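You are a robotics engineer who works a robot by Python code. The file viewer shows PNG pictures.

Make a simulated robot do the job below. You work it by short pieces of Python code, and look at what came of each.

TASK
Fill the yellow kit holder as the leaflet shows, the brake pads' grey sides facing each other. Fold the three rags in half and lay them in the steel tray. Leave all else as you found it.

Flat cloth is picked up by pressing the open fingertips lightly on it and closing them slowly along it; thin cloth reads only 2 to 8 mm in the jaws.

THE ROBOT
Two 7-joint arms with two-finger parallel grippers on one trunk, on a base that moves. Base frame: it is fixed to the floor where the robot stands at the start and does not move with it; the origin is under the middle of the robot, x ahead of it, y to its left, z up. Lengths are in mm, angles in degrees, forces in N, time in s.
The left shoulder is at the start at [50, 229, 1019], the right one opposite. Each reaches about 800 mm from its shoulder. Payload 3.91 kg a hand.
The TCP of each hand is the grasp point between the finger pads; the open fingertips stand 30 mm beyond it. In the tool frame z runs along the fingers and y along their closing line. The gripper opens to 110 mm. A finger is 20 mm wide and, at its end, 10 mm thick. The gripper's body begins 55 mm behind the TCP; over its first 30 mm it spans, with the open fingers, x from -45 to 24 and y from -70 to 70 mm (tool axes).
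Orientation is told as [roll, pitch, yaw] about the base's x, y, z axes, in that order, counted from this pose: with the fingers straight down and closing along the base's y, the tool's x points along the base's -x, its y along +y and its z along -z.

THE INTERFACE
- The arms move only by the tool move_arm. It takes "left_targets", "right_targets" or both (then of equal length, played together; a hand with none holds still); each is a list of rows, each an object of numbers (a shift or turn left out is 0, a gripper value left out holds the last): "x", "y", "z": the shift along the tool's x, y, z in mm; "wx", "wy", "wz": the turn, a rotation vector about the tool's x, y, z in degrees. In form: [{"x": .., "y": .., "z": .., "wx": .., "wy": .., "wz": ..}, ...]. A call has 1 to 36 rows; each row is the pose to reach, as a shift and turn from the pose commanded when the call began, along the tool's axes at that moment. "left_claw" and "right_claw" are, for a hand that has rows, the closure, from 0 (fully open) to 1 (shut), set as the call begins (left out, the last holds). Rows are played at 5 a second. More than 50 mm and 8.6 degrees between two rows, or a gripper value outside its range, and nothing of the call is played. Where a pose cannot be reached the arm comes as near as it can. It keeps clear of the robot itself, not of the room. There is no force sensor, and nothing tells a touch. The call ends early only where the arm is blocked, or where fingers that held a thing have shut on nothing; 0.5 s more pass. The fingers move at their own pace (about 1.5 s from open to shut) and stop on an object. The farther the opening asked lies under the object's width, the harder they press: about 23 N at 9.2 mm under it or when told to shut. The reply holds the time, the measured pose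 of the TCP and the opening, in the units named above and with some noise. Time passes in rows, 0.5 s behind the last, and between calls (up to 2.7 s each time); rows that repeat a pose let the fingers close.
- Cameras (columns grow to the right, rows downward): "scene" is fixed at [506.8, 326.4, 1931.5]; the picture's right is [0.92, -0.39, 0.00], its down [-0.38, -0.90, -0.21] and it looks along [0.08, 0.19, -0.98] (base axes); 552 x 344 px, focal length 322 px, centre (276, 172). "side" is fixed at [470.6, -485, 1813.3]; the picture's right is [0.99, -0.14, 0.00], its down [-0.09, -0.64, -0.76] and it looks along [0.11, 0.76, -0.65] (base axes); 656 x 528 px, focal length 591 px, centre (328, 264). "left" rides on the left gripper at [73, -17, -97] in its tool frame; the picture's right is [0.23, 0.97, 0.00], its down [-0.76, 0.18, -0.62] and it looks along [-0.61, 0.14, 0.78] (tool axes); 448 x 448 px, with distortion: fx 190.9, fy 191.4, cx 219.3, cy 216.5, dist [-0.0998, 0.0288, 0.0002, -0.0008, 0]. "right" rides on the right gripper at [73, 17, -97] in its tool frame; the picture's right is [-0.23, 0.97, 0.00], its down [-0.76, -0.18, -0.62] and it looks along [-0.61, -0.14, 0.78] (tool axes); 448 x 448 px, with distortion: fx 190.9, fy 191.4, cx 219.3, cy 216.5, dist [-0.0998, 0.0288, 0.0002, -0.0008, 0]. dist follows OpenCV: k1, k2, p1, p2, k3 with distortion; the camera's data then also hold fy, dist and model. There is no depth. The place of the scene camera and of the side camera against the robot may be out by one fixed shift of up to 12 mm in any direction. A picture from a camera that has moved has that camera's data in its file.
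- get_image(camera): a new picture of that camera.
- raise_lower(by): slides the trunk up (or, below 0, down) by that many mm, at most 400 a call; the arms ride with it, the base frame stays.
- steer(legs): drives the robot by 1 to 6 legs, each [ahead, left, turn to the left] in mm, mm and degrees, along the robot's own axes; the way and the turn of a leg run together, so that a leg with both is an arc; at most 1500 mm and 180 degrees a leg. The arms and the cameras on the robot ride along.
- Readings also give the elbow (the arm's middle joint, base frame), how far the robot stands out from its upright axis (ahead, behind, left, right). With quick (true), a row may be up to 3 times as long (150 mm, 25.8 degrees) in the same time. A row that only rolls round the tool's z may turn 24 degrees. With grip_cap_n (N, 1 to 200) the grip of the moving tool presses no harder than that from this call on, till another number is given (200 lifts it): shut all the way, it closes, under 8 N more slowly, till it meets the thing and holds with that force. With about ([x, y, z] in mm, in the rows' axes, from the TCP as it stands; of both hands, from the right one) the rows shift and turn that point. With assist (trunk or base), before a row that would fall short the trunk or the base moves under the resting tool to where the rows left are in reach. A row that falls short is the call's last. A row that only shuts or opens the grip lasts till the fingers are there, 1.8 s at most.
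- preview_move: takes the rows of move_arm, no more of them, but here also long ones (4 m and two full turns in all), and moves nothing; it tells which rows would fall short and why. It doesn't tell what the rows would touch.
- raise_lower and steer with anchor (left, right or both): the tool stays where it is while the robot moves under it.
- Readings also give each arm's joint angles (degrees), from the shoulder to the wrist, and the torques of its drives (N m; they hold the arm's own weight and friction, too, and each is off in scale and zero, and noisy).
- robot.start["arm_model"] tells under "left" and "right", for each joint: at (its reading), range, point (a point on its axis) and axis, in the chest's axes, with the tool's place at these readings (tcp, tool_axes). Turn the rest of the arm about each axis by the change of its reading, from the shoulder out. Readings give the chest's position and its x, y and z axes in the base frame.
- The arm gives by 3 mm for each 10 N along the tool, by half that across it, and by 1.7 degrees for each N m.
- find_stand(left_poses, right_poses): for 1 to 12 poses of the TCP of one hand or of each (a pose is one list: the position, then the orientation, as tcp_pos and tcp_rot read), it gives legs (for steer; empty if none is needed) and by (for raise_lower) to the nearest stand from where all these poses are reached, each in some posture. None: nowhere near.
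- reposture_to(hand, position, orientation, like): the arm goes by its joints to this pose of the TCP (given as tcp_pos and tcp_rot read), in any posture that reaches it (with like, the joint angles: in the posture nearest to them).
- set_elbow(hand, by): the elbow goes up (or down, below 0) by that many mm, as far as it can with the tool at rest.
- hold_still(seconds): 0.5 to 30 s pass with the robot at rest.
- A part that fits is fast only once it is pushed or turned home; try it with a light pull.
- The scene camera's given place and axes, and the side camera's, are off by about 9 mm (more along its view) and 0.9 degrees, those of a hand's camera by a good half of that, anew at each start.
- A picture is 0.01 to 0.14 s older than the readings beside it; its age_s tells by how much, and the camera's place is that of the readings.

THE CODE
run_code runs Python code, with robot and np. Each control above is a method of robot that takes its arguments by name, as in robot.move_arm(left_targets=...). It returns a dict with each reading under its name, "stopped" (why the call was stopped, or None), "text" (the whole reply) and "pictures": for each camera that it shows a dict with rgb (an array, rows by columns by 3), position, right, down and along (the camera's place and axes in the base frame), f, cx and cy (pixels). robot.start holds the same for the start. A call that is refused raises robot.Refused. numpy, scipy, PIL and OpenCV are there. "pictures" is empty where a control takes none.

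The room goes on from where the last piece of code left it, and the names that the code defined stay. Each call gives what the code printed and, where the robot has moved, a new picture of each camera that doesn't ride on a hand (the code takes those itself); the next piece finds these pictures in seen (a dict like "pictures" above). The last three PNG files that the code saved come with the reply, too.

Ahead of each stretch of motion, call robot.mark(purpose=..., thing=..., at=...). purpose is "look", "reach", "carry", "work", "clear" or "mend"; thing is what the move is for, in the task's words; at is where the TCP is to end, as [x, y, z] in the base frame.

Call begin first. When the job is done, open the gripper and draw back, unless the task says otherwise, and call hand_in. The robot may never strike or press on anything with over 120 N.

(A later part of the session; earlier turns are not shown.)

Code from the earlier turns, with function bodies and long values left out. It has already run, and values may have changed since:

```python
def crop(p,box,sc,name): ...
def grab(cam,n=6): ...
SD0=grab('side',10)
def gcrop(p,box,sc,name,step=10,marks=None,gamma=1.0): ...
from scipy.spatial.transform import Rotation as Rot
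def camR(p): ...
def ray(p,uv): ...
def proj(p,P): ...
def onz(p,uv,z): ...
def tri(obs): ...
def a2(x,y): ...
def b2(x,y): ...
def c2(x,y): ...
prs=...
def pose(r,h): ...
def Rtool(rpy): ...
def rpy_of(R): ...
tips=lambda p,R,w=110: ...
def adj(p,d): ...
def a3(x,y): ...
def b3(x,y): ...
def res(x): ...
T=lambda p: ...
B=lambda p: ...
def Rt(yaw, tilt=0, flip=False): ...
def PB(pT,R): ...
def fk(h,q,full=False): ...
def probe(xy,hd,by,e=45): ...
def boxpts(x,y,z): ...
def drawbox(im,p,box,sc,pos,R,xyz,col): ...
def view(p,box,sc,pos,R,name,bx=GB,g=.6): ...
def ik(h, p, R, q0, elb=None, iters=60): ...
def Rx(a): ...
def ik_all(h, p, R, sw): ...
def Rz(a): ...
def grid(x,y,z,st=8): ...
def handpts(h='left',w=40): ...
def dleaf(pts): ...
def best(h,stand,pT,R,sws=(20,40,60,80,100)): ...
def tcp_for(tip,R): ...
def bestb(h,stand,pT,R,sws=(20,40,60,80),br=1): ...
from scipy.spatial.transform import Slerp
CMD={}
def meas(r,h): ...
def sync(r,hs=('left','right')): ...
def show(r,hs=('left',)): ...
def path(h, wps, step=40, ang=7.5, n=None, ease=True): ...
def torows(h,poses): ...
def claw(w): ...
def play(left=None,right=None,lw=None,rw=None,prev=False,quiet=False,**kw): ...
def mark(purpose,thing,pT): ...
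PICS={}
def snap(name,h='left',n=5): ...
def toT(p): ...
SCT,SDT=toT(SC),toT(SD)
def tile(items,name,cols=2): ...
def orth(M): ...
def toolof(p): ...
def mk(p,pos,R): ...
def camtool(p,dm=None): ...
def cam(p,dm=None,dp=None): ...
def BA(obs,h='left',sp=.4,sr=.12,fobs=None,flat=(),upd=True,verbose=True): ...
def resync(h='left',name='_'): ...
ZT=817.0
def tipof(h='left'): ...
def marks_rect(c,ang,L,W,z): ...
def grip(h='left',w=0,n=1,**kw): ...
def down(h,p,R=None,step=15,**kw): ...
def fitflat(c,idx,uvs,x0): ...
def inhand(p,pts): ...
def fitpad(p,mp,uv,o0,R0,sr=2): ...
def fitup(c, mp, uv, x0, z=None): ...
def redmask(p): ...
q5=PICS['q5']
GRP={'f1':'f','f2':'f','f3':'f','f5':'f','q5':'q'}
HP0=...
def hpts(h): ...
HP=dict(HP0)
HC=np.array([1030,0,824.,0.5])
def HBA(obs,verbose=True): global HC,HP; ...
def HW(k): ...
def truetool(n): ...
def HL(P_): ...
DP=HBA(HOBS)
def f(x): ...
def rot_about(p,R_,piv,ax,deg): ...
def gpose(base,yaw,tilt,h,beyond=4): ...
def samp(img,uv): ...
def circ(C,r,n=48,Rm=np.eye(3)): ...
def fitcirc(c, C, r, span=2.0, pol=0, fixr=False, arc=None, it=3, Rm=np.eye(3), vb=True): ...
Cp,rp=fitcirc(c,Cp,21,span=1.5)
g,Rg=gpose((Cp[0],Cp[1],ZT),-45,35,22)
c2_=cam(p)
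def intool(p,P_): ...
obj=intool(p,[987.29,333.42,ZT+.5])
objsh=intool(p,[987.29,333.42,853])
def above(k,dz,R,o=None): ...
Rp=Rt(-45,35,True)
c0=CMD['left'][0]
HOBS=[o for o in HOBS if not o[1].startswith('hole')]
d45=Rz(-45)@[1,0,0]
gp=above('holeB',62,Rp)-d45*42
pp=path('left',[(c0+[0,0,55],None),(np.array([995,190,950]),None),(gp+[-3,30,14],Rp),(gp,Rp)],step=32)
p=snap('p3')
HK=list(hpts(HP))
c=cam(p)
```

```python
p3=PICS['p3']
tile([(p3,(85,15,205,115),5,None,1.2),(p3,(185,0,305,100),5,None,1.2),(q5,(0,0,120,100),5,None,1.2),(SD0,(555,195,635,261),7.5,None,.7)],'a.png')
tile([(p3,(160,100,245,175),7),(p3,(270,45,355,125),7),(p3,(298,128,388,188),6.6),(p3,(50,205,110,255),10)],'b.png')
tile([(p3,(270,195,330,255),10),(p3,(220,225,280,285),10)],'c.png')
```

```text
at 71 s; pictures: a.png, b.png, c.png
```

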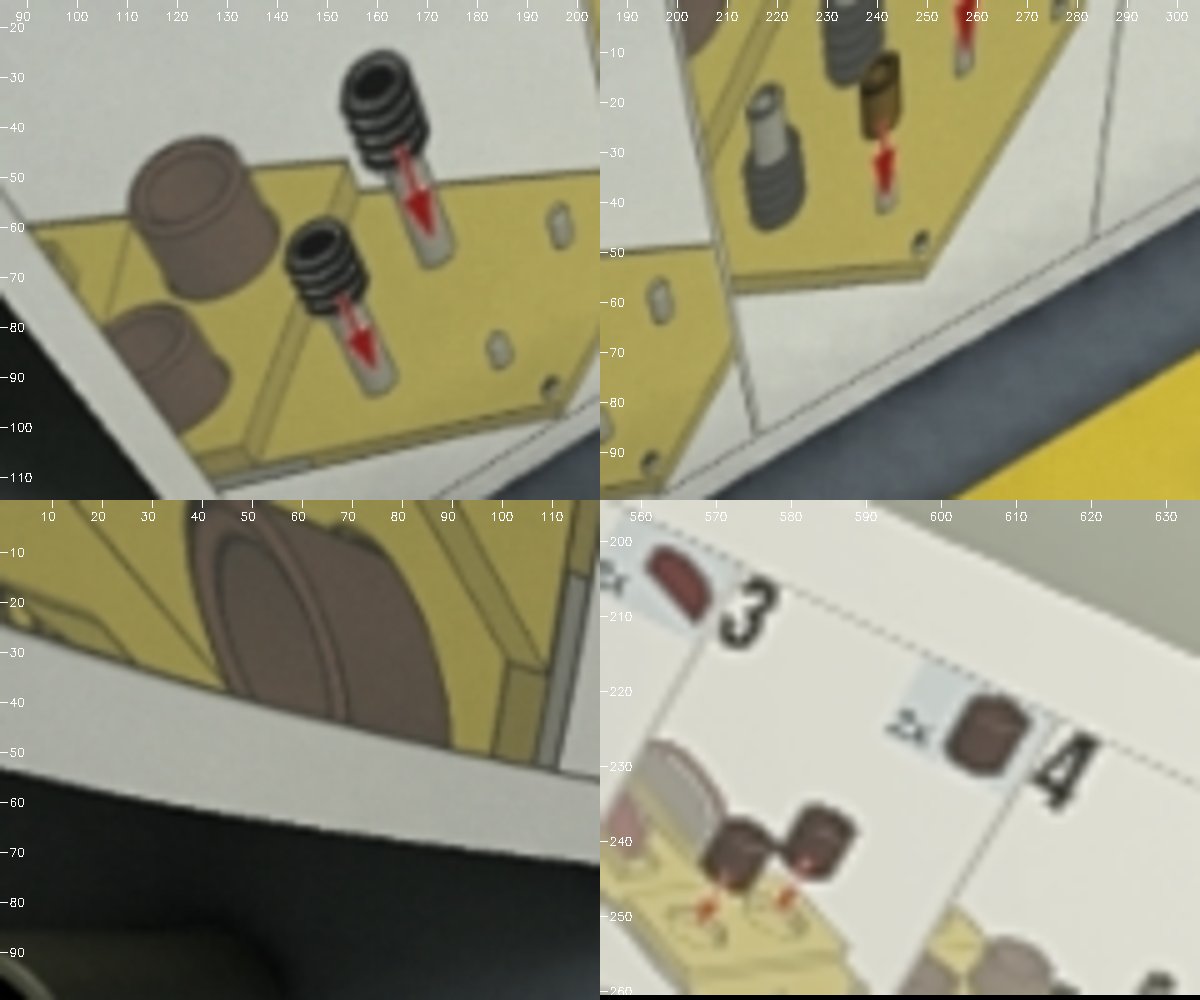

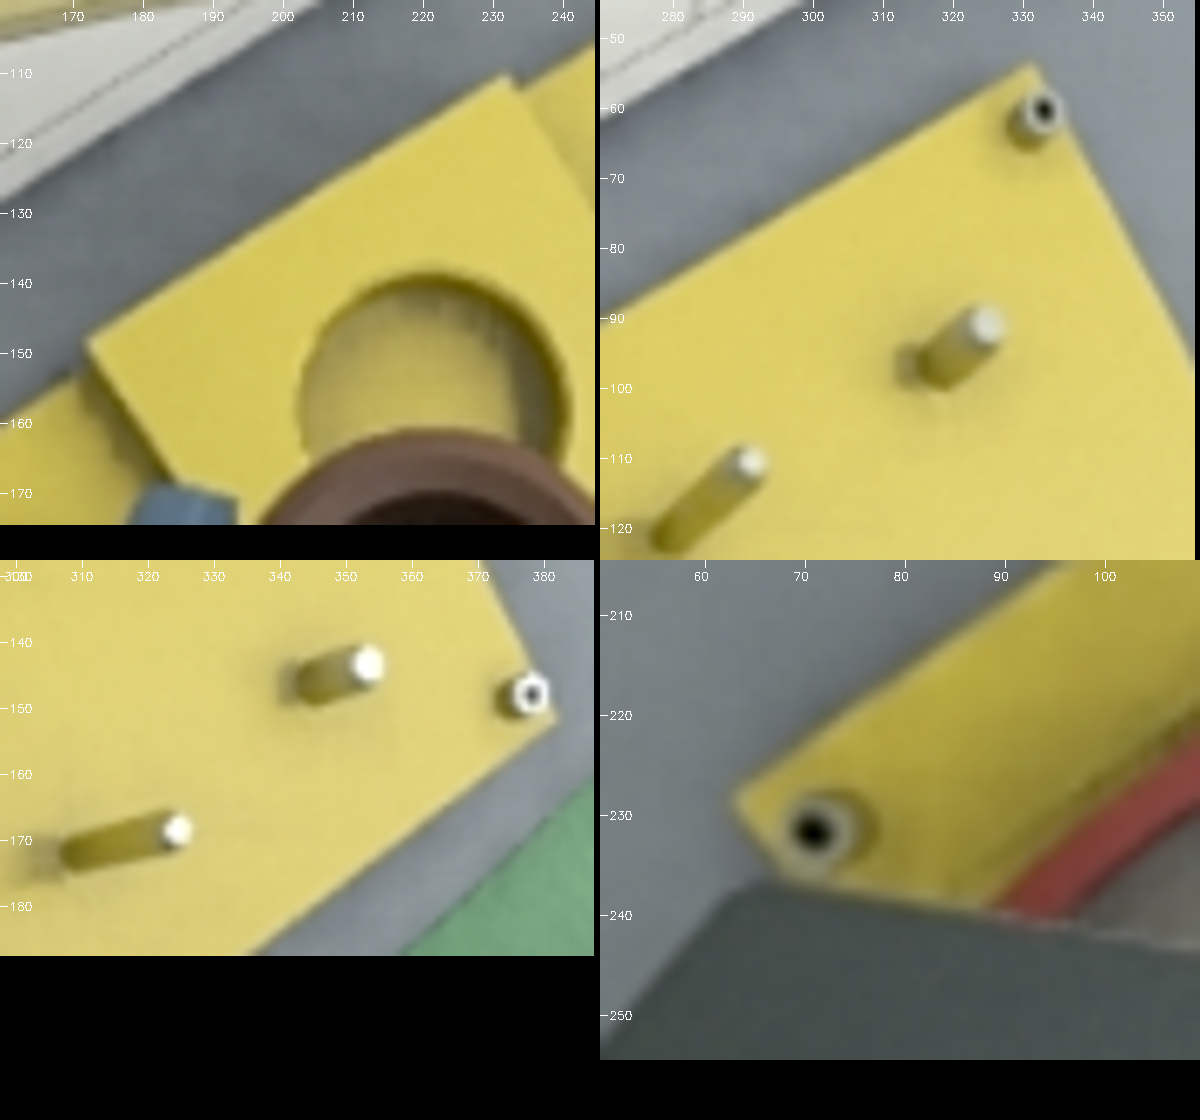

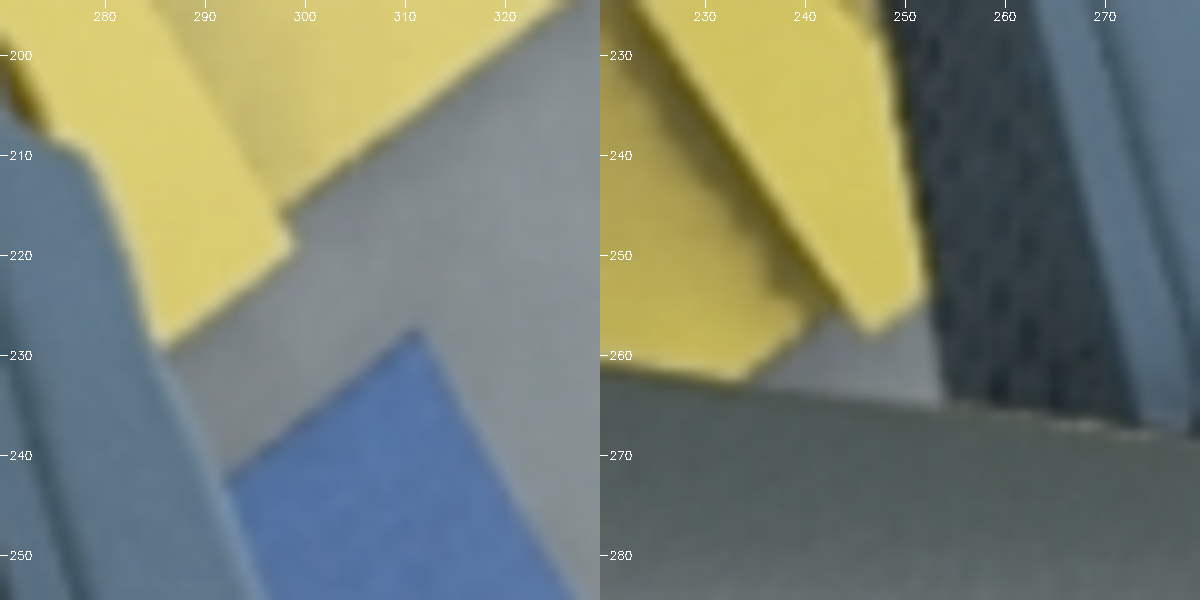

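```python
P3={'kBL':(171.7,148.3),'kBR':(232,109.7),'cBR':(331.5,53),'scrBR':(333.1,60.3),'pegSB':(325,91),'pegLB':(291.2,110.7),'pegSB0':(318,97.5),'pegLB0':(279.3,121.3),'pegSF':(353.5,143.3),'pegSF0':(345.2,146.7),'scrFR':(378.2,147.8),'cFR':(382,151.8),'pegLF':(324.7,168.5),'pegLF0':(309.3,172.3),'scrBL':(70.9,231.7),'cBL':(62.7,228.2),'kFR':(299.3,219.3),'kFL':(246.7,258.5)}
HOBS+=[('p3',k,v) for k,v in P3.items()]
DP=HBA(HOBS); HP0['hl']=HP['hl']=(HP['k0']+HP['k1'])/2
c=cam('p3',dp=DP['p3']); C,_=fitcirc(c,HW('holeB'),22,span=2.5,pol=1,arc=[(-140,50)]); print(HL(C))
def incirc(p,o,r,**kw):
    # refit a level circle of the held part; returns it in tool axes
    t,R=toolof(p); C,r=fitcirc(cam(p),t+R@o,r,**kw); return R.T@(C-t)
o2_=incirc(p3,objsh,21,arc=[(-100,10),(85,185)]); print(o2_,objsh); obj=obj+o2_-objsh; objsh=o2_
def offs(n,k,o):
    t,R=truetool(n); return HL(t+R@o)-hpts(HP)[k]*[1,1,0]
e=offs('p3','holeB',obj); print(e)
c0,Rc=CMD['left']; tg=c0-Rz(HC[3])@(e-[0,0,19])
r=play(path('left',[(tg+[-5,5,24],None),(tg+[0,0,10],None),(tg,None)],step=16))
p=snap('p4'); GRP['p4']='p'; DP['p4']=DP['p3']; print(offs('p4','holeB',obj)); c=cam(p,dp=DP['p4'])
gcrop(p,(130,60,410,280),4.4,'a.png',20,proj(c,np.array([HW(k) for k in HK])),gamma=.9)
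```

```text
dm [-2.94, 0.29, 3.94, -0.07, -0.44, 0.34] HC [1029.1, -0.0, 824.86, 0.21] cost 34
{'W': 74.8, 'L1': 160.2, 'L0': -238.3, 'zs': 4.8, 'sa': 64.9, 'sl1': 151.4, 'sl0': -229.7, 'bi': 43.2, 'bo': 26.3, 'bl1': 130.9, 'bl0': 39.5, 'zw': 10.4, 'oa': 19.2, 'ol1': 139.2, 'ol0': 31.8, 'zo': 11.7, 'k1': 6.4, 'k0': -73.7, 'zk': 12.9, 'pa': 37.0, 'pl': -123.8, 'ql': -188.8, 'zp': 28.9, 'zq': 13.1, 'hl': -33.2, 'ha': 37.0}
{'f': [-0.64, -0.3, -0.3, 0.09, -0.1, -0.28], 'p': [0.46, 2.59, -0.4, 0.04, 0.05, 0.11], 'q': [0.18, 1.28, -0.62, 0.27, 0.03, 0.12]}
big [(('p3', 'pegSB0'), [0.2, -0.8])]
circle [1065.25, -33.38, 837.79] r 22.08 rms 0.1 used 37
[ 36.  -33.5  12.9]
circle [1037.63, -3.02, 923.16] r 20.86 rms 0.01 used 41
[ 4.5  0.3 16.4] [ 4.5  0.3 16.5]
[-28.1  33.2  62.4]
t 72.6 stopped None chest [ 470.4   25.3 1150.3] [383.6, 276.9, 14.6]
left tcp [1056.9  -26.6  891. ] tip [1069.1  -38.7  866.4] err [0.8 0.4 1.2] [ 0.1 -0.1  0.2] w 41.2 
  q [  91.    38.9 -110.3   95.5 -116.8   42.2   45.1] elb [ 887.5  317.7 1147.9] tq [16.62, 1.2, 7.38, 0.14, -0.18, -0.39, -0.04]
[ 0.1  0.4 18.9]
at 73 s; pictures: scene, side, a.png
```

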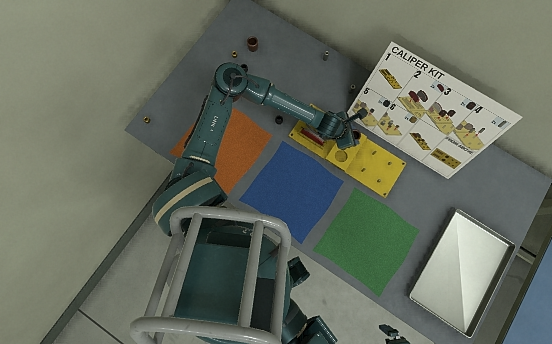

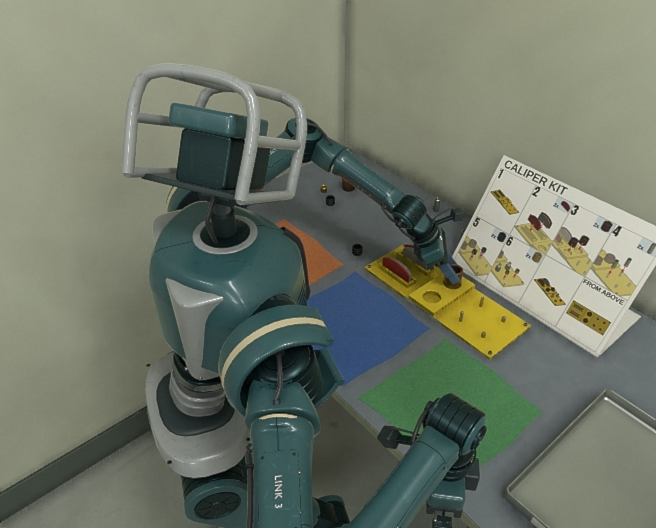

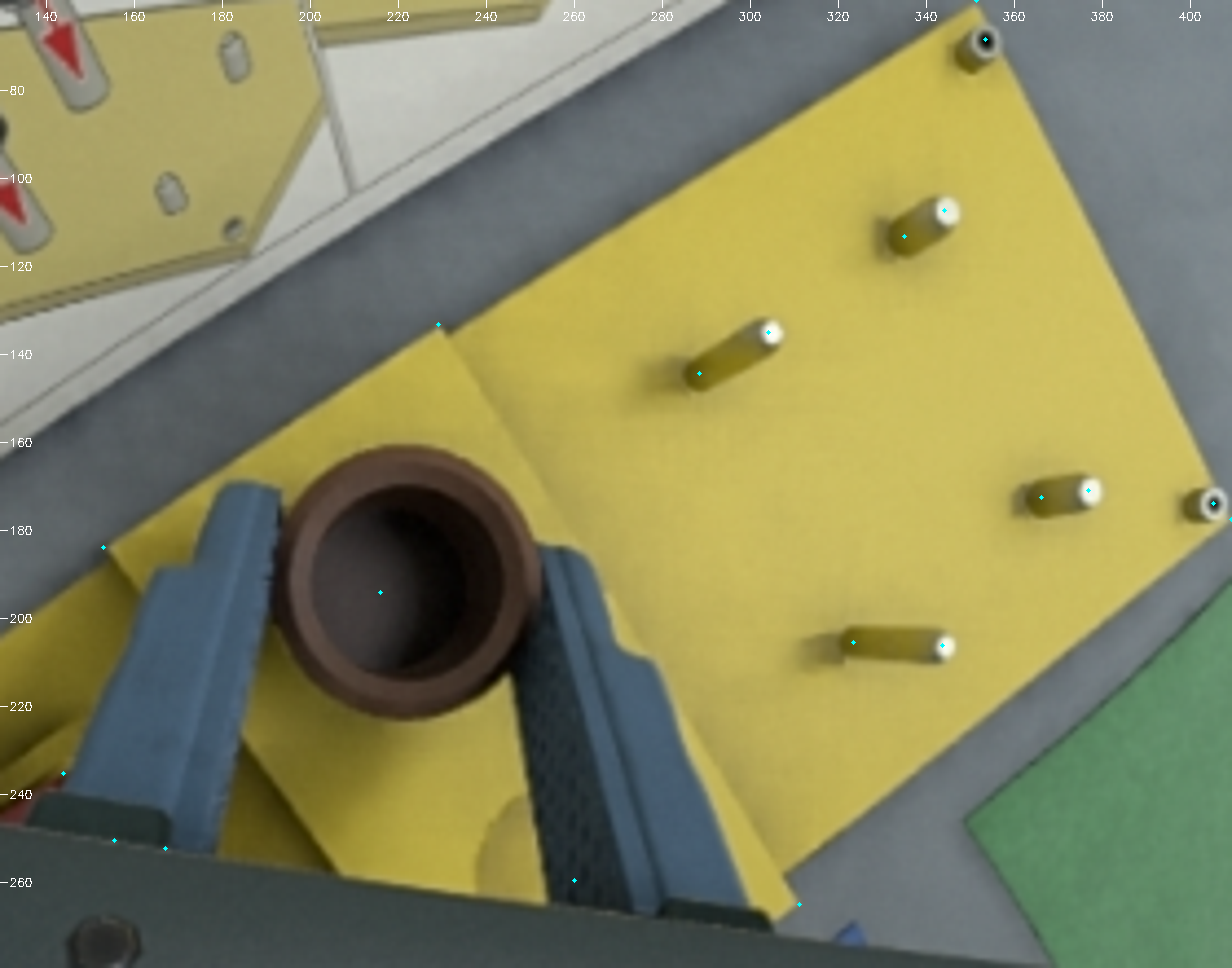

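```python
def lower(dxy,depth,first=4,step=5,name='z'):
    c0,Rc=CMD['left']; d=np.array([dxy[0],dxy[1],0.]); z0=toolof(snap('_',n=1))[0]
    r=play(path('left',[(c0+d-[0,0,first],None),(c0+d-[0,0,depth],None)],step=step))
    p=snap(name); print('moved',toolof(p)[0]-z0,'give',toolof(p)[0]-CMD['left'][0]); return p
mark('work','piston',CMD['left'][0]-[0,0,19])
p=lower((-.4,-.6),21.5,name='p5')
print(incirc(p,objsh,21,arc=[(-100,10),(85,185)]),objsh)
gcrop(p,(130,100,330,280),5,'a.png',20,gamma=.8)
sd=grab('side',6); gcrop(sd,(405,240,485,320),10,'b.png',10,gamma=.8)
```

```text
t 74.1 stopped None chest [ 469.8   25.2 1150.6] [383.6, 276.9, 14.6]
left tcp [1056.5  -27.5  871.6] tip [1068.8  -39.7  847.1] err [0.8 0.  3.3] [-0.1 -0.2  0.2] w 41.2 
  q [  88.4   38.1 -110.4   94.  -119.5   40.6   46.2] elb [ 887.5  313.8 1136.1] tq [14.18, 0.81, 6.19, -0.22, -0.2, -0.24, 0.04]
moved [ -0.3  -1.1 -19.3] give [ 0.7 -0.   3. ]
circle [1065.47, -36.97, 860.47] r 20.96 rms 0.08 used 39
[ 4.4  0.3 16.4] [ 4.5  0.3 16.4]
at 74 s; pictures: scene, side, a.png, b.png
```

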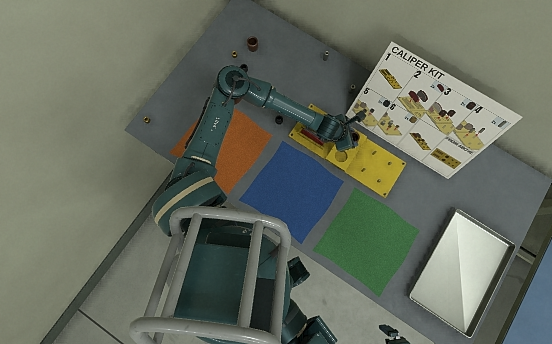

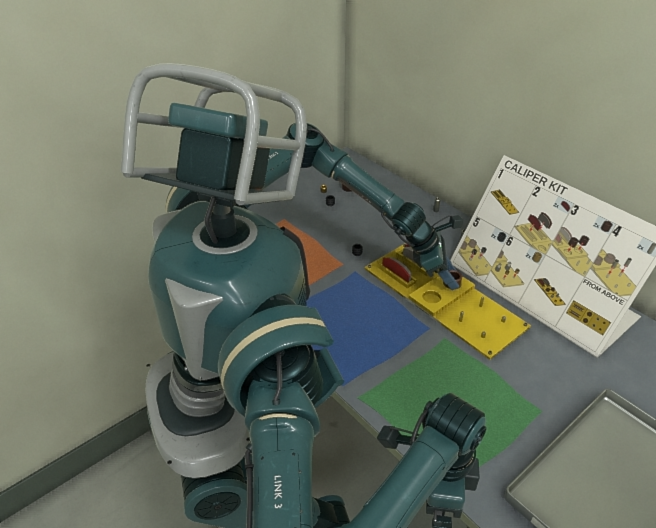

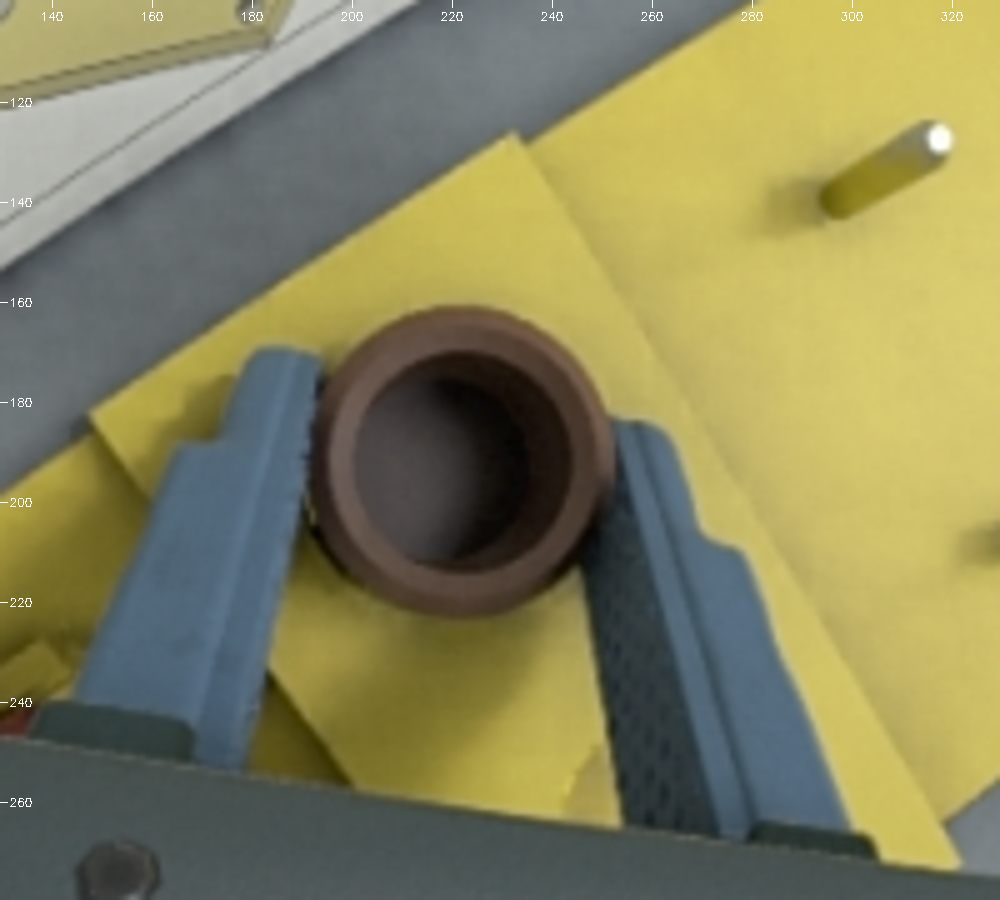

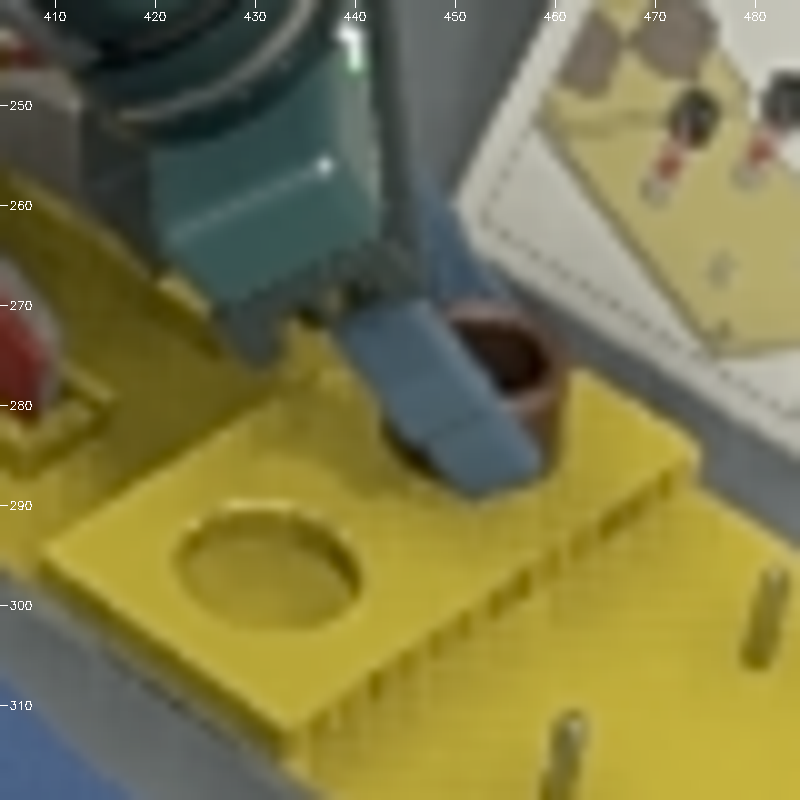

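```python
def slerp(Ra,Rb,u): return Slerp([0,1],Rot.from_matrix([Ra,Rb]))(u).as_matrix()
def release(thing,w,ease=2):
    c0,Rc=CMD['left']; mark('clear',thing,c0+[0,0,55]); return play([(c0+[0,0,ease],Rc)],lw=w,quiet=True)
g,Rg=gpose((1179.5,471,ZT),-10,35,22)
c0,Rc=CMD['left']
wp=[(c0+[-4,4,52],None),(np.array([1085,190,955]),slerp(Rc,Rg,.5)),(g+[-4,-15,66],Rg),(g+[0,0,58],Rg)]
pp=path('left',wp,step=36); print(min(dleaf(q+handpts(w=60)@R_.T) for q,R_ in pp))
rr=play(pp+[(g+[0,0,25],Rg),(g,Rg)],prev=True)
if 'every row' in rr['text']:
    release('piston',58)
    mark('reach','piston',g)
    r=play(path('left',wp,step=36),lw=62)
    p=snap('r1'); c=cam(p)
    Cp,rp=fitcirc(c,[1179.5,471,853],21,span=6,it=5)
    gcrop(p,(0,0,448,280),2.8,'a.png',20,proj(c,circ(Cp,rp,24)),gamma=.75)
```

```text
73.90400204055244
every row is in reach
t 78.7 stopped None chest [ 470.3   24.9 1151. ] [383.6, 276.8, 14.6]
left tcp [1166.6  473.4  922.9] tip [1183.5  470.3  898.3] err [0.1 0.1 1.3] [-0.2  0.  -0.1] w 62.0 
  q [  93.6   77.1 -110.3   61.5  -73.3   41.2  -12.7] elb [ 767.4  482.2 1150. ] tq [10.05, -0.58, 6.21, -1.54, 0.12, -0.42, -0.05]
circle [1178.72, 468.31, 853.0] r 19.65 rms 0.09 used 62
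at 79 s; pictures: scene, side, a.png
```

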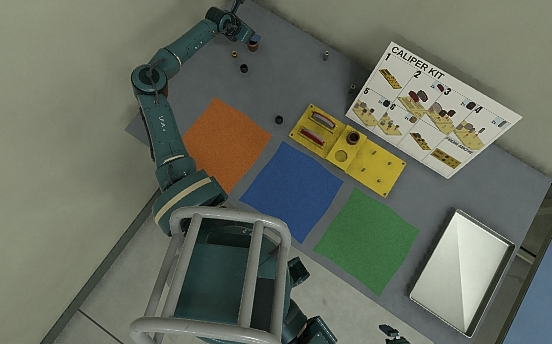

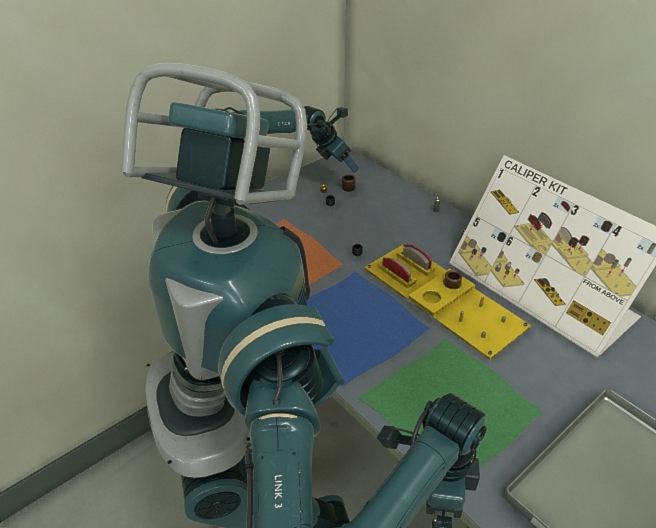

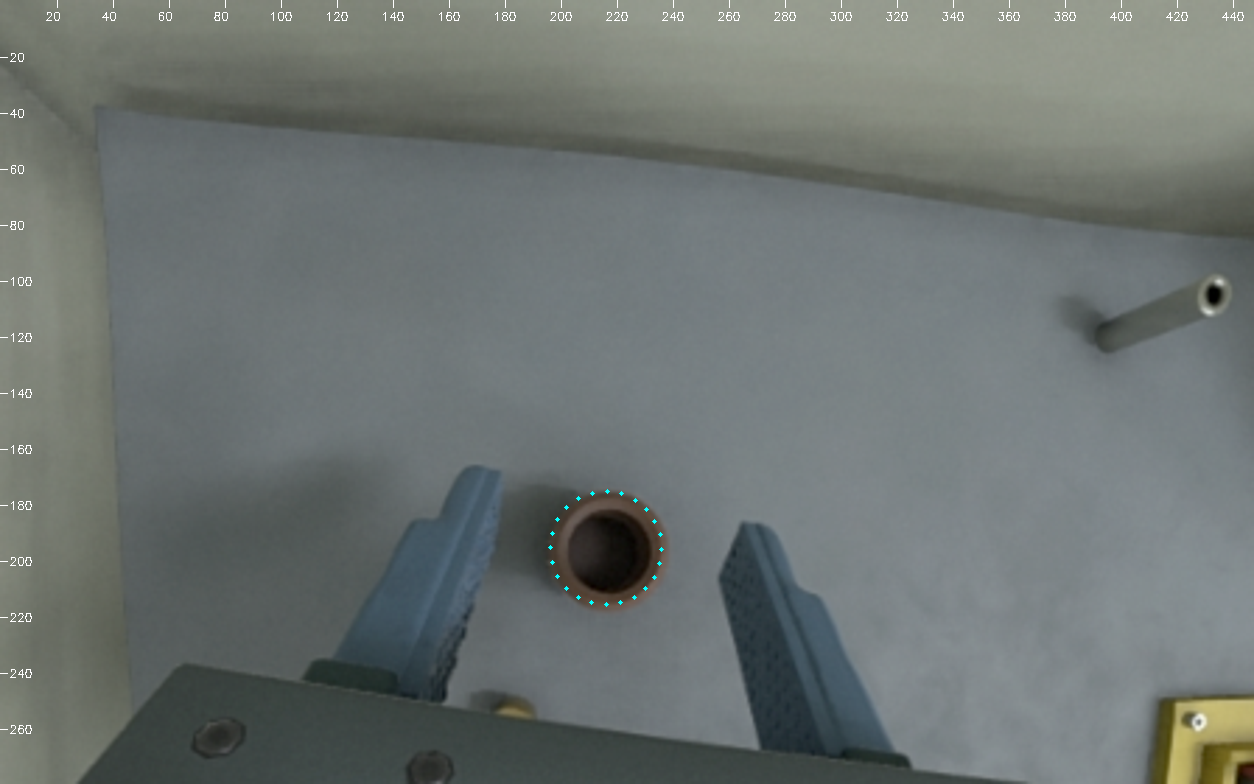

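```python
Cp,rp=fitcirc(c,onz(c,(216.8,195.7),853),21,span=1.3)
print('pin1',onz(c,(433.3,105),ZT+46),onz(c,(395,120),ZT),'back edge',onz(c,(220,55),ZT))
g,Rg=gpose((Cp[0],Cp[1],ZT),-10,35,22)
r=play(path('left',[(g+[0,0,38],Rg),(g,Rg)],step=16))
r=grip()
p=snap('r2'); C,rp=fitcirc(cam(p),Cp,21,span=1.5,arc=[(-65,45),(120,220)])
objsh=intool(p,C); obj=intool(p,C-[0,0,35.8]); print(obj)
assert 40<r['left_gripper_width']<43 and abs(rp-21)<.5
Rp=Rt(-45,35,True); c0,Rc=CMD['left']
gp=above('holeF',66,Rp)-d45*42-[0,2.5,0]
pp=path('left',[(c0+[0,0,55],None),(np.array([1050,230,955]),slerp(Rc,Rp,.6)),(gp+[8,35,12],Rp),(gp,Rp)],step=33)
print([(round((q+R_@obj)[1]),round((q+R_@obj)[2])) for q,R_ in pp])
mark('carry','piston',above('holeF',0,Rp))
r=play(pp)
p=snap('r3'); GRP['r3']='r'; c=cam(p,dp=DP['p3'])
gcrop(p,(0,0,448,280),2.8,'a.png',20,proj(c,np.array([HW(k) for k in HK])),gamma=.9)
```

```text
circle [1177.55, 467.13, 853.0] r 20.86 rms 0.05 used 70
pin1 [1286.8  218.9  863. ] [1290.7  211.7  817. ] back edge [1344.3  461.   817. ]
t 80.1 stopped None chest [ 470.5   25.  1151. ] [383.6, 276.9, 14.6]
left tcp [1164.4  469.7  864.2] tip [1181.3  466.6  839.6] err [-0.1  0.3  0.6] [-0.2  0.  -0.1] w 62.0 
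  q [  83.8   74.  -110.2   58.5  -66.6   32.8  -16.6] elb [ 779.1  472.4 1133.1] tq [11.38, 1.97, 5.9, -1.8, 0.06, -0.41, 0.05]
t 81.3 stopped None chest [ 470.4   25.1 1151. ] [383.6, 276.9, 14.6]
left tcp [1164.4  469.6  864.3] tip [1181.4  466.4  839.7] err [-0.1  0.1  0.7] [-0.2  0.  -0.1] w 41.2 
  q [  83.9   74.  -110.3   58.5  -66.6   32.8  -16.6] elb [ 779.1  472.4 1133.1] tq [11.07, 2.24, 5.93, -1.7, 0.11, -0.39, 0.01]
circle [1176.99, 467.07, 853.0] r 20.89 rms 0.05 used 42
[-16.5   0.1  46. ]
[(467, 836), (467, 868), (463, 878), (447, 886), (422, 892), (391, 897), (355, 901), (316, 905), (279, 907), (244, 908), (213, 908), (184, 908), (155, 907), (126, 907), (96, 906), (67, 905), (38, 903), (8, 897), (-7, 891)]
t 85.6 stopped None chest [ 470.5   25.1 1149.2] [383.6, 276.9, 14.6]
left tcp [954.2   2.4 938.8] tip [966.4  -9.8 914.3] err [ 0.7 -0.2  0.8] [-0.1 -0.1  0. ] w 41.2 
  q [  96.5   49.6 -108.7  122.9 -124.7   54.6   59.8] elb [ 864.9  371.1 1167.1] tq [12.9, 0.05, 6.96, -0.11, -0.37, -0.31, -0.04]
at 86 s; pictures: scene, side, a.png
```

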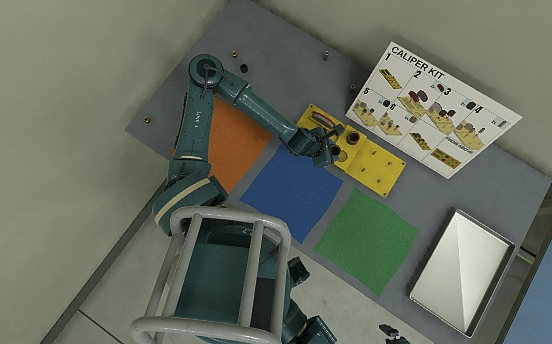

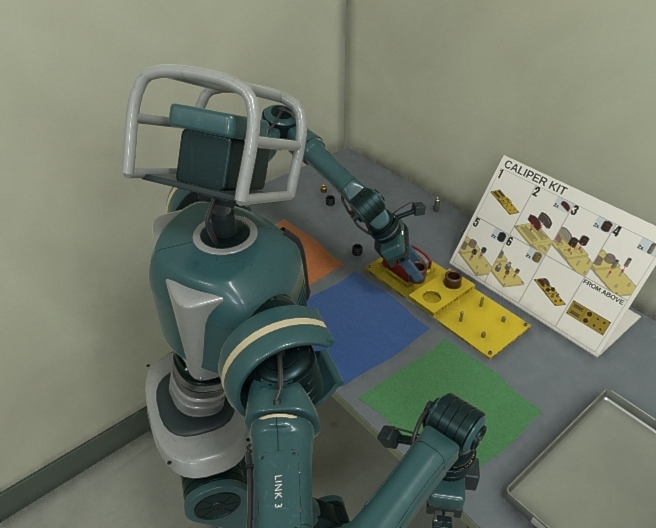

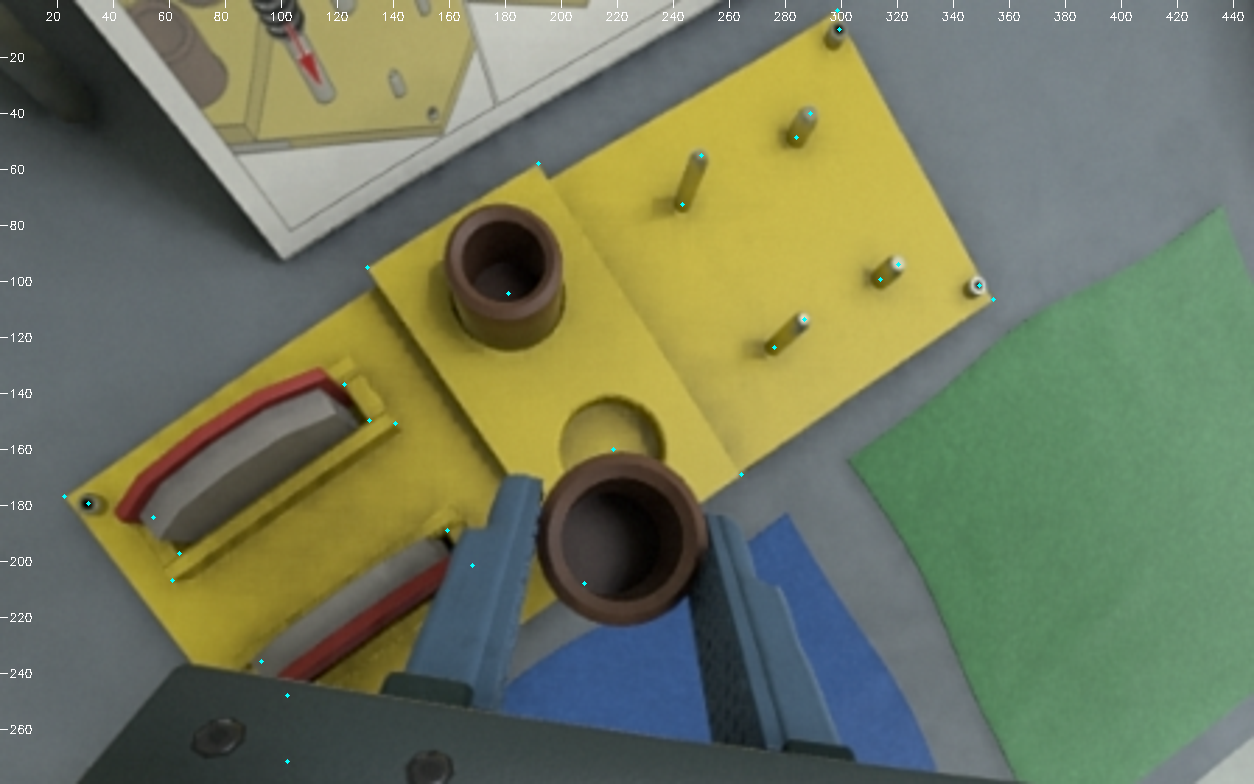

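```python
DP['r3']=DP['p3']
C,_=fitcirc(c,HW('holeF'),22,span=2,pol=1,arc=[(-140,50)]); hl_=HL(C); print(hl_)
o2_=incirc(p,objsh,21,arc=[(-100,10),(85,185)]); print(o2_,objsh); obj=obj+o2_-objsh; objsh=o2_
t,R=truetool('r3'); e=HL(t+R@obj)-[hl_[0]+.5,hl_[1]-.1,0]; print(e)
c0,Rc=CMD['left']; tg=c0-Rz(HC[3])@(e-[0,0,19])
r=play(path('left',[(tg+[-5,5,24],None),(tg+[0,0,10],None),(tg,None)],step=16))
p=snap('r4'); DP['r4']=DP['p3']; t,R=truetool('r4'); e=HL(t+R@obj)-[hl_[0]+.5,hl_[1]-.1,0]; print(e)
assert np.abs(e[:2]).max()<1.5
mark('work','piston',CMD['left'][0]-[0,0,19])
p=lower(-e[:2],e[2]+2.5,name='r5')
print(incirc(p,objsh,21,arc=[(-100,10),(85,185)]),objsh)
gcrop(p,(100,40,340,280),4.5,'a.png',20,gamma=.8)
```

```text
circle [991.73, -33.6, 837.79] r 21.95 rms 0.12 used 36
[-37.5 -33.5  12.9]
circle [963.29, -6.73, 927.34] r 20.84 rms 0.05 used 42
[ 4.1  0.3 16.7] [ 4.1  0.2 16.7]
[-28.2  29.8  66.3]
t 87.1 stopped None chest [ 470.6   25.2 1150.6] [383.6, 276.9, 14.6]
left tcp [982.7 -27.3 891.6] tip [994.9 -39.5 867.1] err [ 0.8 -0.2  0.9] [-0.1 -0.1 -0.1] w 41.2 
  q [  90.1   42.  -109.9  111.7 -129.4   49.5   60.6] elb [ 882.4  333.7 1144.1] tq [14.41, 0.36, 7.07, 0.22, -0.27, -0.3, -0.04]
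[-0.1 -0.3 19.1]
t 88.4 stopped None chest [ 470.3   25.3 1150.7] [383.6, 276.9, 14.6]
left tcp [982.9 -26.8 872.6] tip [995.1 -39.1 848.1] err [0.9 0.  3.4] [-0.2 -0.1 -0. ] w 41.2 
  q [  87.3   41.6 -110.1  110.2 -132.4   48.2   61.4] elb [ 882.2  331.3 1131.8] tq [12.51, 1.05, 5.77, 0.37, -0.21, -0.21, 0.04]
moved [  0.6   0.5 -19.1] give [ 1.1 -0.1  3.2]
circle [992.07, -36.19, 861.08] r 20.89 rms 0.05 used 42
[ 4.   0.2 16.7] [ 4.1  0.3 16.7]
at 88 s; pictures: scene, side, a.png
```

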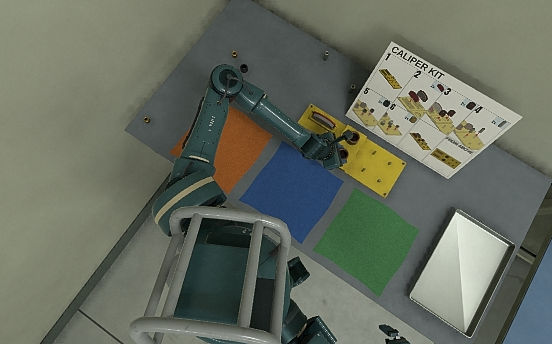

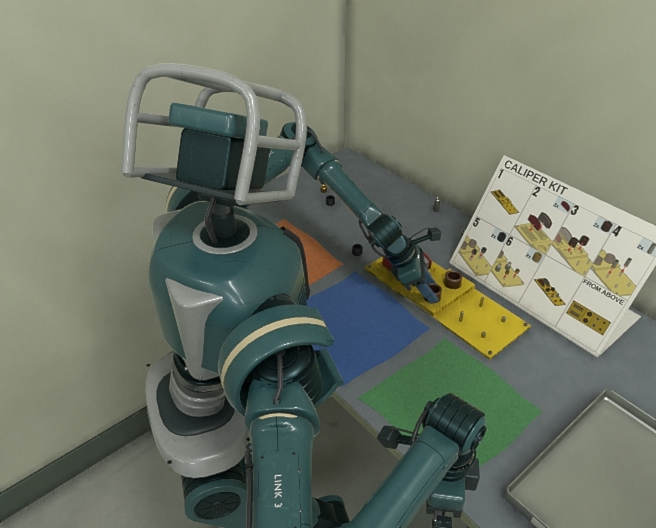

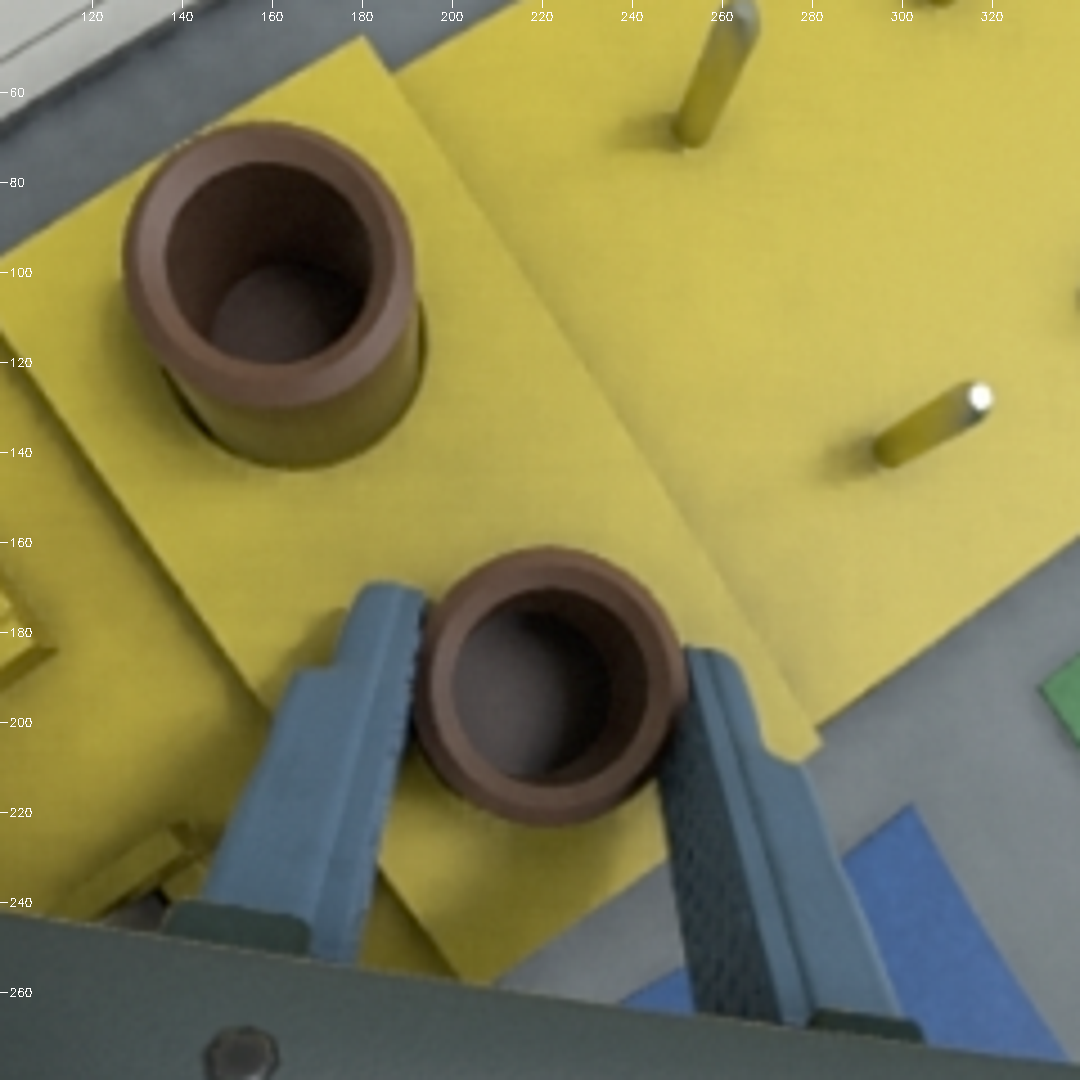

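```python
cp3=cam('p3',dp=DP['p3']); cq5=cam('q5',dp=DP['q5']); cr1=cam('r1')
print('pin2 top',tri([(cp3,(38.7,64.7)),(cq5,(3,101.5)),(SCT,prs['pin2top'][0])]),'bot',onz(cp3,(69,90),ZT+.5),onz(cq5,(47,97),ZT+.5))
print('pin1 top',tri([(cr1,(433.3,105)),(cq5,(8,235.5)),(SCT,prs['pin1top'][0])]))
print('leaf corner',tri([(cp3,(139,142)),(cq5,(152,76)),(cam('f1',dp=DP['f1']),(277,67.5))]))
def onl(p,uv,l):
    o,d=ray(p,uv); return o+d*(l-o[1])/d[1]
print(onl(cp3,(25,0),33),onl(cq5,(0,54),33),onl(cq5,(0,54),30))
stand=(470.4,25.1,1150.5,-18.3)
for yaw in(-50,-60,-70,-80):
  for tl in(40,45,50):
    g,R=gpose((1223,65,ZT),yaw,tl,24)
    hp=handpts(w=34)
    fing=np.vstack([grid((-10,10),(17,27),(0,30),4),grid((-10,10),(-27,-17),(0,30),4)])
    b=bestb('left',stand,g,R,(90,))
    print(yaw,tl,'leaf',[round(dleaf(g+dd+np.vstack([hp,fing])@R.T)) for dd in ([0,0,0],[0,0,20],[0,0,40],-R[:,2]*50+[0,0,15])],b)
```

```text
pin2 top (array([1224. ,   65.1,  860.2]), [1.0, 0.8, 0.4]) bot [1228.6   65.1  817.5] [1226.1   66.4  817.5]
pin1 top (array([1288.3,  214.2,  858.5]), [1.4, 1.4, 0.8])
leaf corner (array([1135.1,   32.5,  820.6]), [0.1, 0.1, 0.1])
[1190.5   33.   925.7] [1178.6   33.   896.4] [1160.6   30.   916.3]
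-50 40 leaf [6, 6, 6, 30] [(90, 50, [74, 38, -86, 52, -80, 40, -26], [879, 313, 1079])]
-50 45 leaf [6, 6, 6, 33] [(90, 53, [71, 40, -85, 55, -77, 34, -29], [873, 326, 1072])]
-50 50 leaf [7, 7, 7, 36] [(90, 55, [69, 42, -84, 57, -73, 28, -34], [867, 337, 1065])]
-60 40 leaf [8, 8, 8, 36] [(90, 40, [74, 34, -86, 42, -66, 46, -48], [884, 296, 1079])]
-60 45 leaf [9, 9, 9, 40] [(90, 43, [72, 37, -85, 45, -60, 42, -53], [879, 309, 1072])]
-60 50 leaf [9, 9, 9, 43] [(90, 44, [70, 38, -84, 46, -54, 38, -60], [874, 319, 1065])]
-70 40 leaf [12, 12, 12, 42] [(90, 23, [75, 27, -86, 25, -55, 57, -69], [890, 258, 1079])]
-70 45 leaf [12, 12, 12, 46] [(90, 26, [73, 29, -85, 28, -49, 54, -73], [887, 271, 1072])]
-70 50 leaf [13, 13, 13, 49] [(90, 27, [72, 31, -84, 29, -43, 53, -79], [884, 279, 1065])]
-80 40 leaf [16, 16, 16, 47] []
-80 45 leaf [16, 16, 16, 51] []
-80 50 leaf [17, 17, 17, 55] []
at 88 s; pictures: none, as the robot has not moved
```

```python
g,Rg=gpose((1225,63.5,ZT),-62,42,22); pre=g-Rg[:,2]*50+[0,0,15]
c0,Rc=CMD['left']
wp=[(c0+[-4,4,52],None),(np.array([1060,115,945]),slerp(Rc,Rg,.6)),(pre+[-30,22,18],Rg),(pre,Rg)]
pp=path('left',wp,step=30); print([round(dleaf(q+handpts(w=58)@R_.T)) for q,R_ in pp],round(dleaf(g+handpts(w=30)@Rg.T)))
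rr=play(pp+[((pre+g)/2,Rg),(g,Rg)],prev=True)
if 'every row' in rr['text']:
    release('piston',58)
    mark('reach','slide pin',g)
    r=play([(c0+[-1,1,14],Rc)]+path('left',wp,step=30)[1:],lw=None)
    p=snap('s1'); c=cam(p)
    gcrop(p,(0,0,448,280),2.8,'a.png',20,proj(c,np.array([[1225,63.5,ZT],[1225,63.5,860]])),gamma=.7)
```

```text
[137, 153, 156, 152, 144, 141, 141, 137, 127, 115, 103, 88, 65, 50] 22
every row is in reach
t 92.5 stopped None chest [ 470.4   25.3 1152.8] [383.6, 276.9, 14.6]
left tcp [1202.   107.3  914.9] tip [1211.4   89.4  892.7] err [0.3 0.  1.4] [-0.3  0.1  0. ] w 58.1 
  q [ 81.7  44.1 -94.7  54.4 -57.5  45.4 -48.8] elb [ 875.7  343.7 1117.1] tq [18.64, 2.05, 5.89, -0.07, 0.22, -0.4, 0.11]
at 92 s; pictures: scene, side, a.png
```

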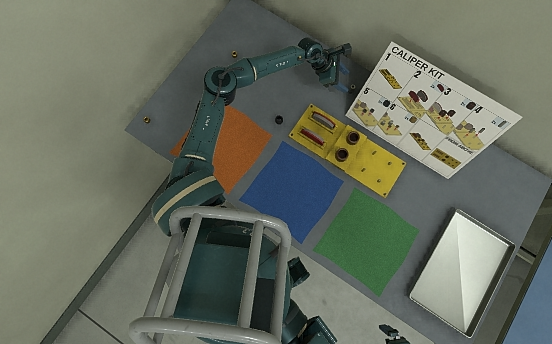

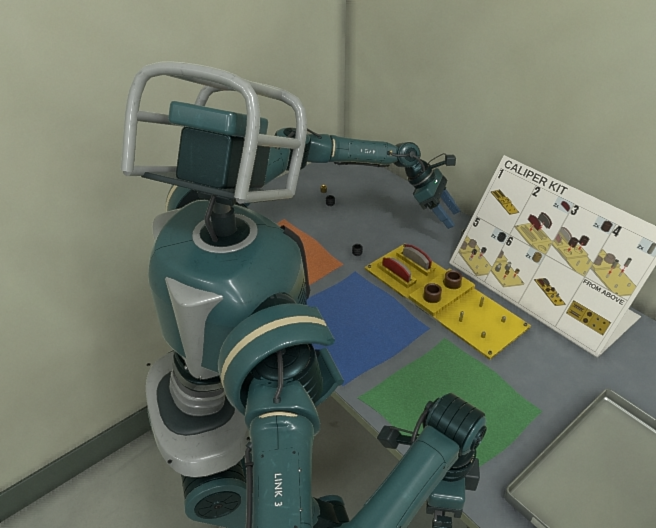

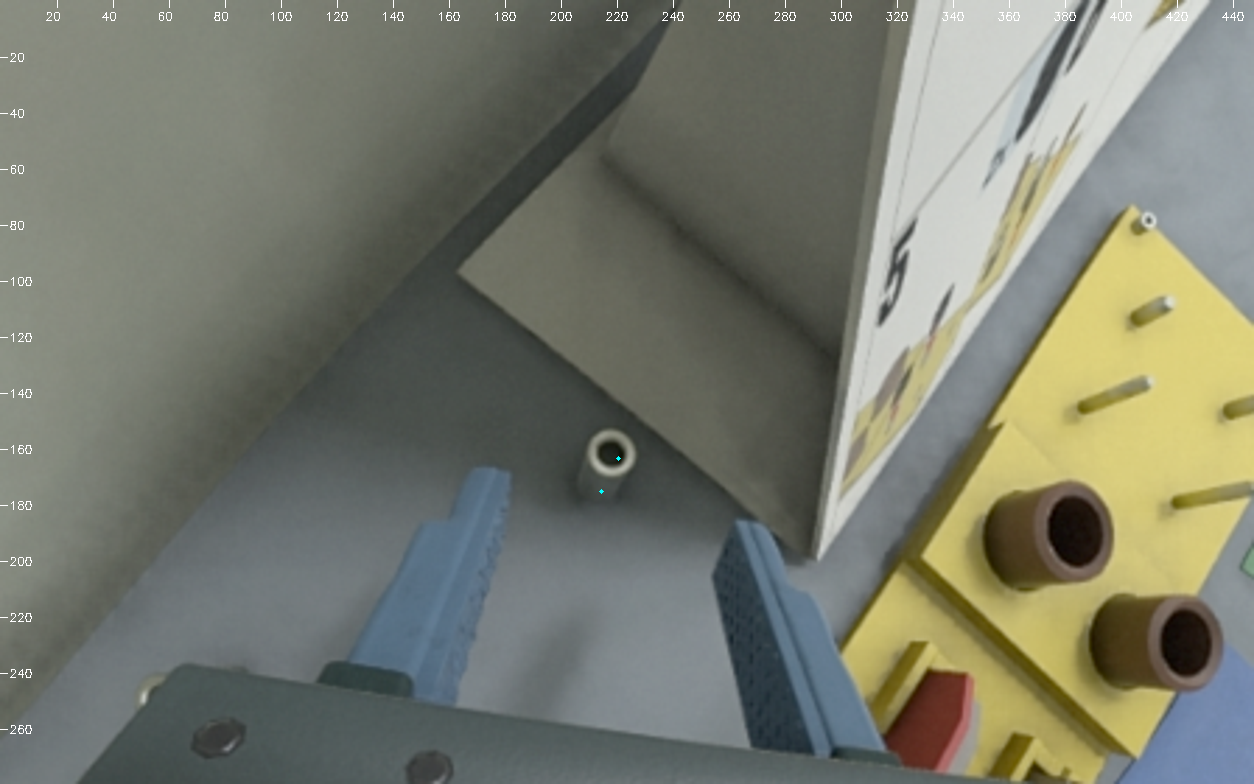

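```python
C0=onz(c,(218,161.3),861); Co,ro=fitcirc(c,C0,7.5,pol=-1,span=1.5); Ci,ri=fitcirc(c,Co,4,pol=1,span=1.5)
print('leaf corner here',onz(c,(292,199.5),820.6),'base corner',onz(c,(163,96.3),820.6))
g,Rg=gpose((Co[0],Co[1],ZT+.5),-62,42,22); print(g,dleaf(g+handpts(w=32)@Rg.T))
r=play(path('left',[(g-Rg[:,2]*38+[0,0,8],Rg),(g-Rg[:,2]*18+[0,0,2],Rg),(g,Rg)],step=12),lw=32)
p=snap('s2'); c2_=cam(p)
for z in(857,861,865):
    print(z); fitcirc(c,onz(c,(218,161.3),z),7.7,pol=-1,span=1.2); fitcirc(c2_,[Co[0],Co[1],z],7.7,pol=-1,span=2)
tile([(c,(188,135,248,195),10,proj(c,circ(Co,ro,16))),(p,(190,155,250,215),10,proj(c2_,circ(Co,ro,16)))],'a.png')
```

```text
circle [1227.79, 63.63, 861.0] r 7.59 rms 0.01 used 72
circle [1227.69, 63.89, 861.0] r 4.87 rms 0.11 used 72
leaf corner here [1134.7   26.8  820.6] base corner [1327.2   29.4  820.6]
[1220.2   77.8  861.8] 21.268280351423115
t 94.4 stopped None chest [ 470.4   25.3 1152.8] [383.6, 276.9, 14.6]
left tcp [1220.6   78.8  862.2] tip [1230.   61.  840.] err [0.4 1.  0.4] [-0.3  0.1  0.1] w 32.0 
  q [ 75.1  32.5 -90.8  36.9 -54.1  45.8 -58. ] elb [ 887.2  285.3 1083.1] tq [19.75, 2.71, 4.58, 0.28, 0.28, -0.34, 0.09]
857
circle [1228.17, 62.19, 857.0] r 7.77 rms 0.07 used 72
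circle [1227.71, 62.43, 857.0] r 7.61 rms 0.07 used 72
861
circle [1227.79, 63.63, 861.0] r 7.59 rms 0.01 used 72
circle [1227.82, 63.55, 861.0] r 7.36 rms 0.07 used 72
865
circle [1227.42, 65.07, 865.0] r 7.41 rms 0.07 used 72
circle [1227.92, 64.66, 865.0] r 7.11 rms 0.07 used 72
at 94 s; pictures: scene, side, a.png
```

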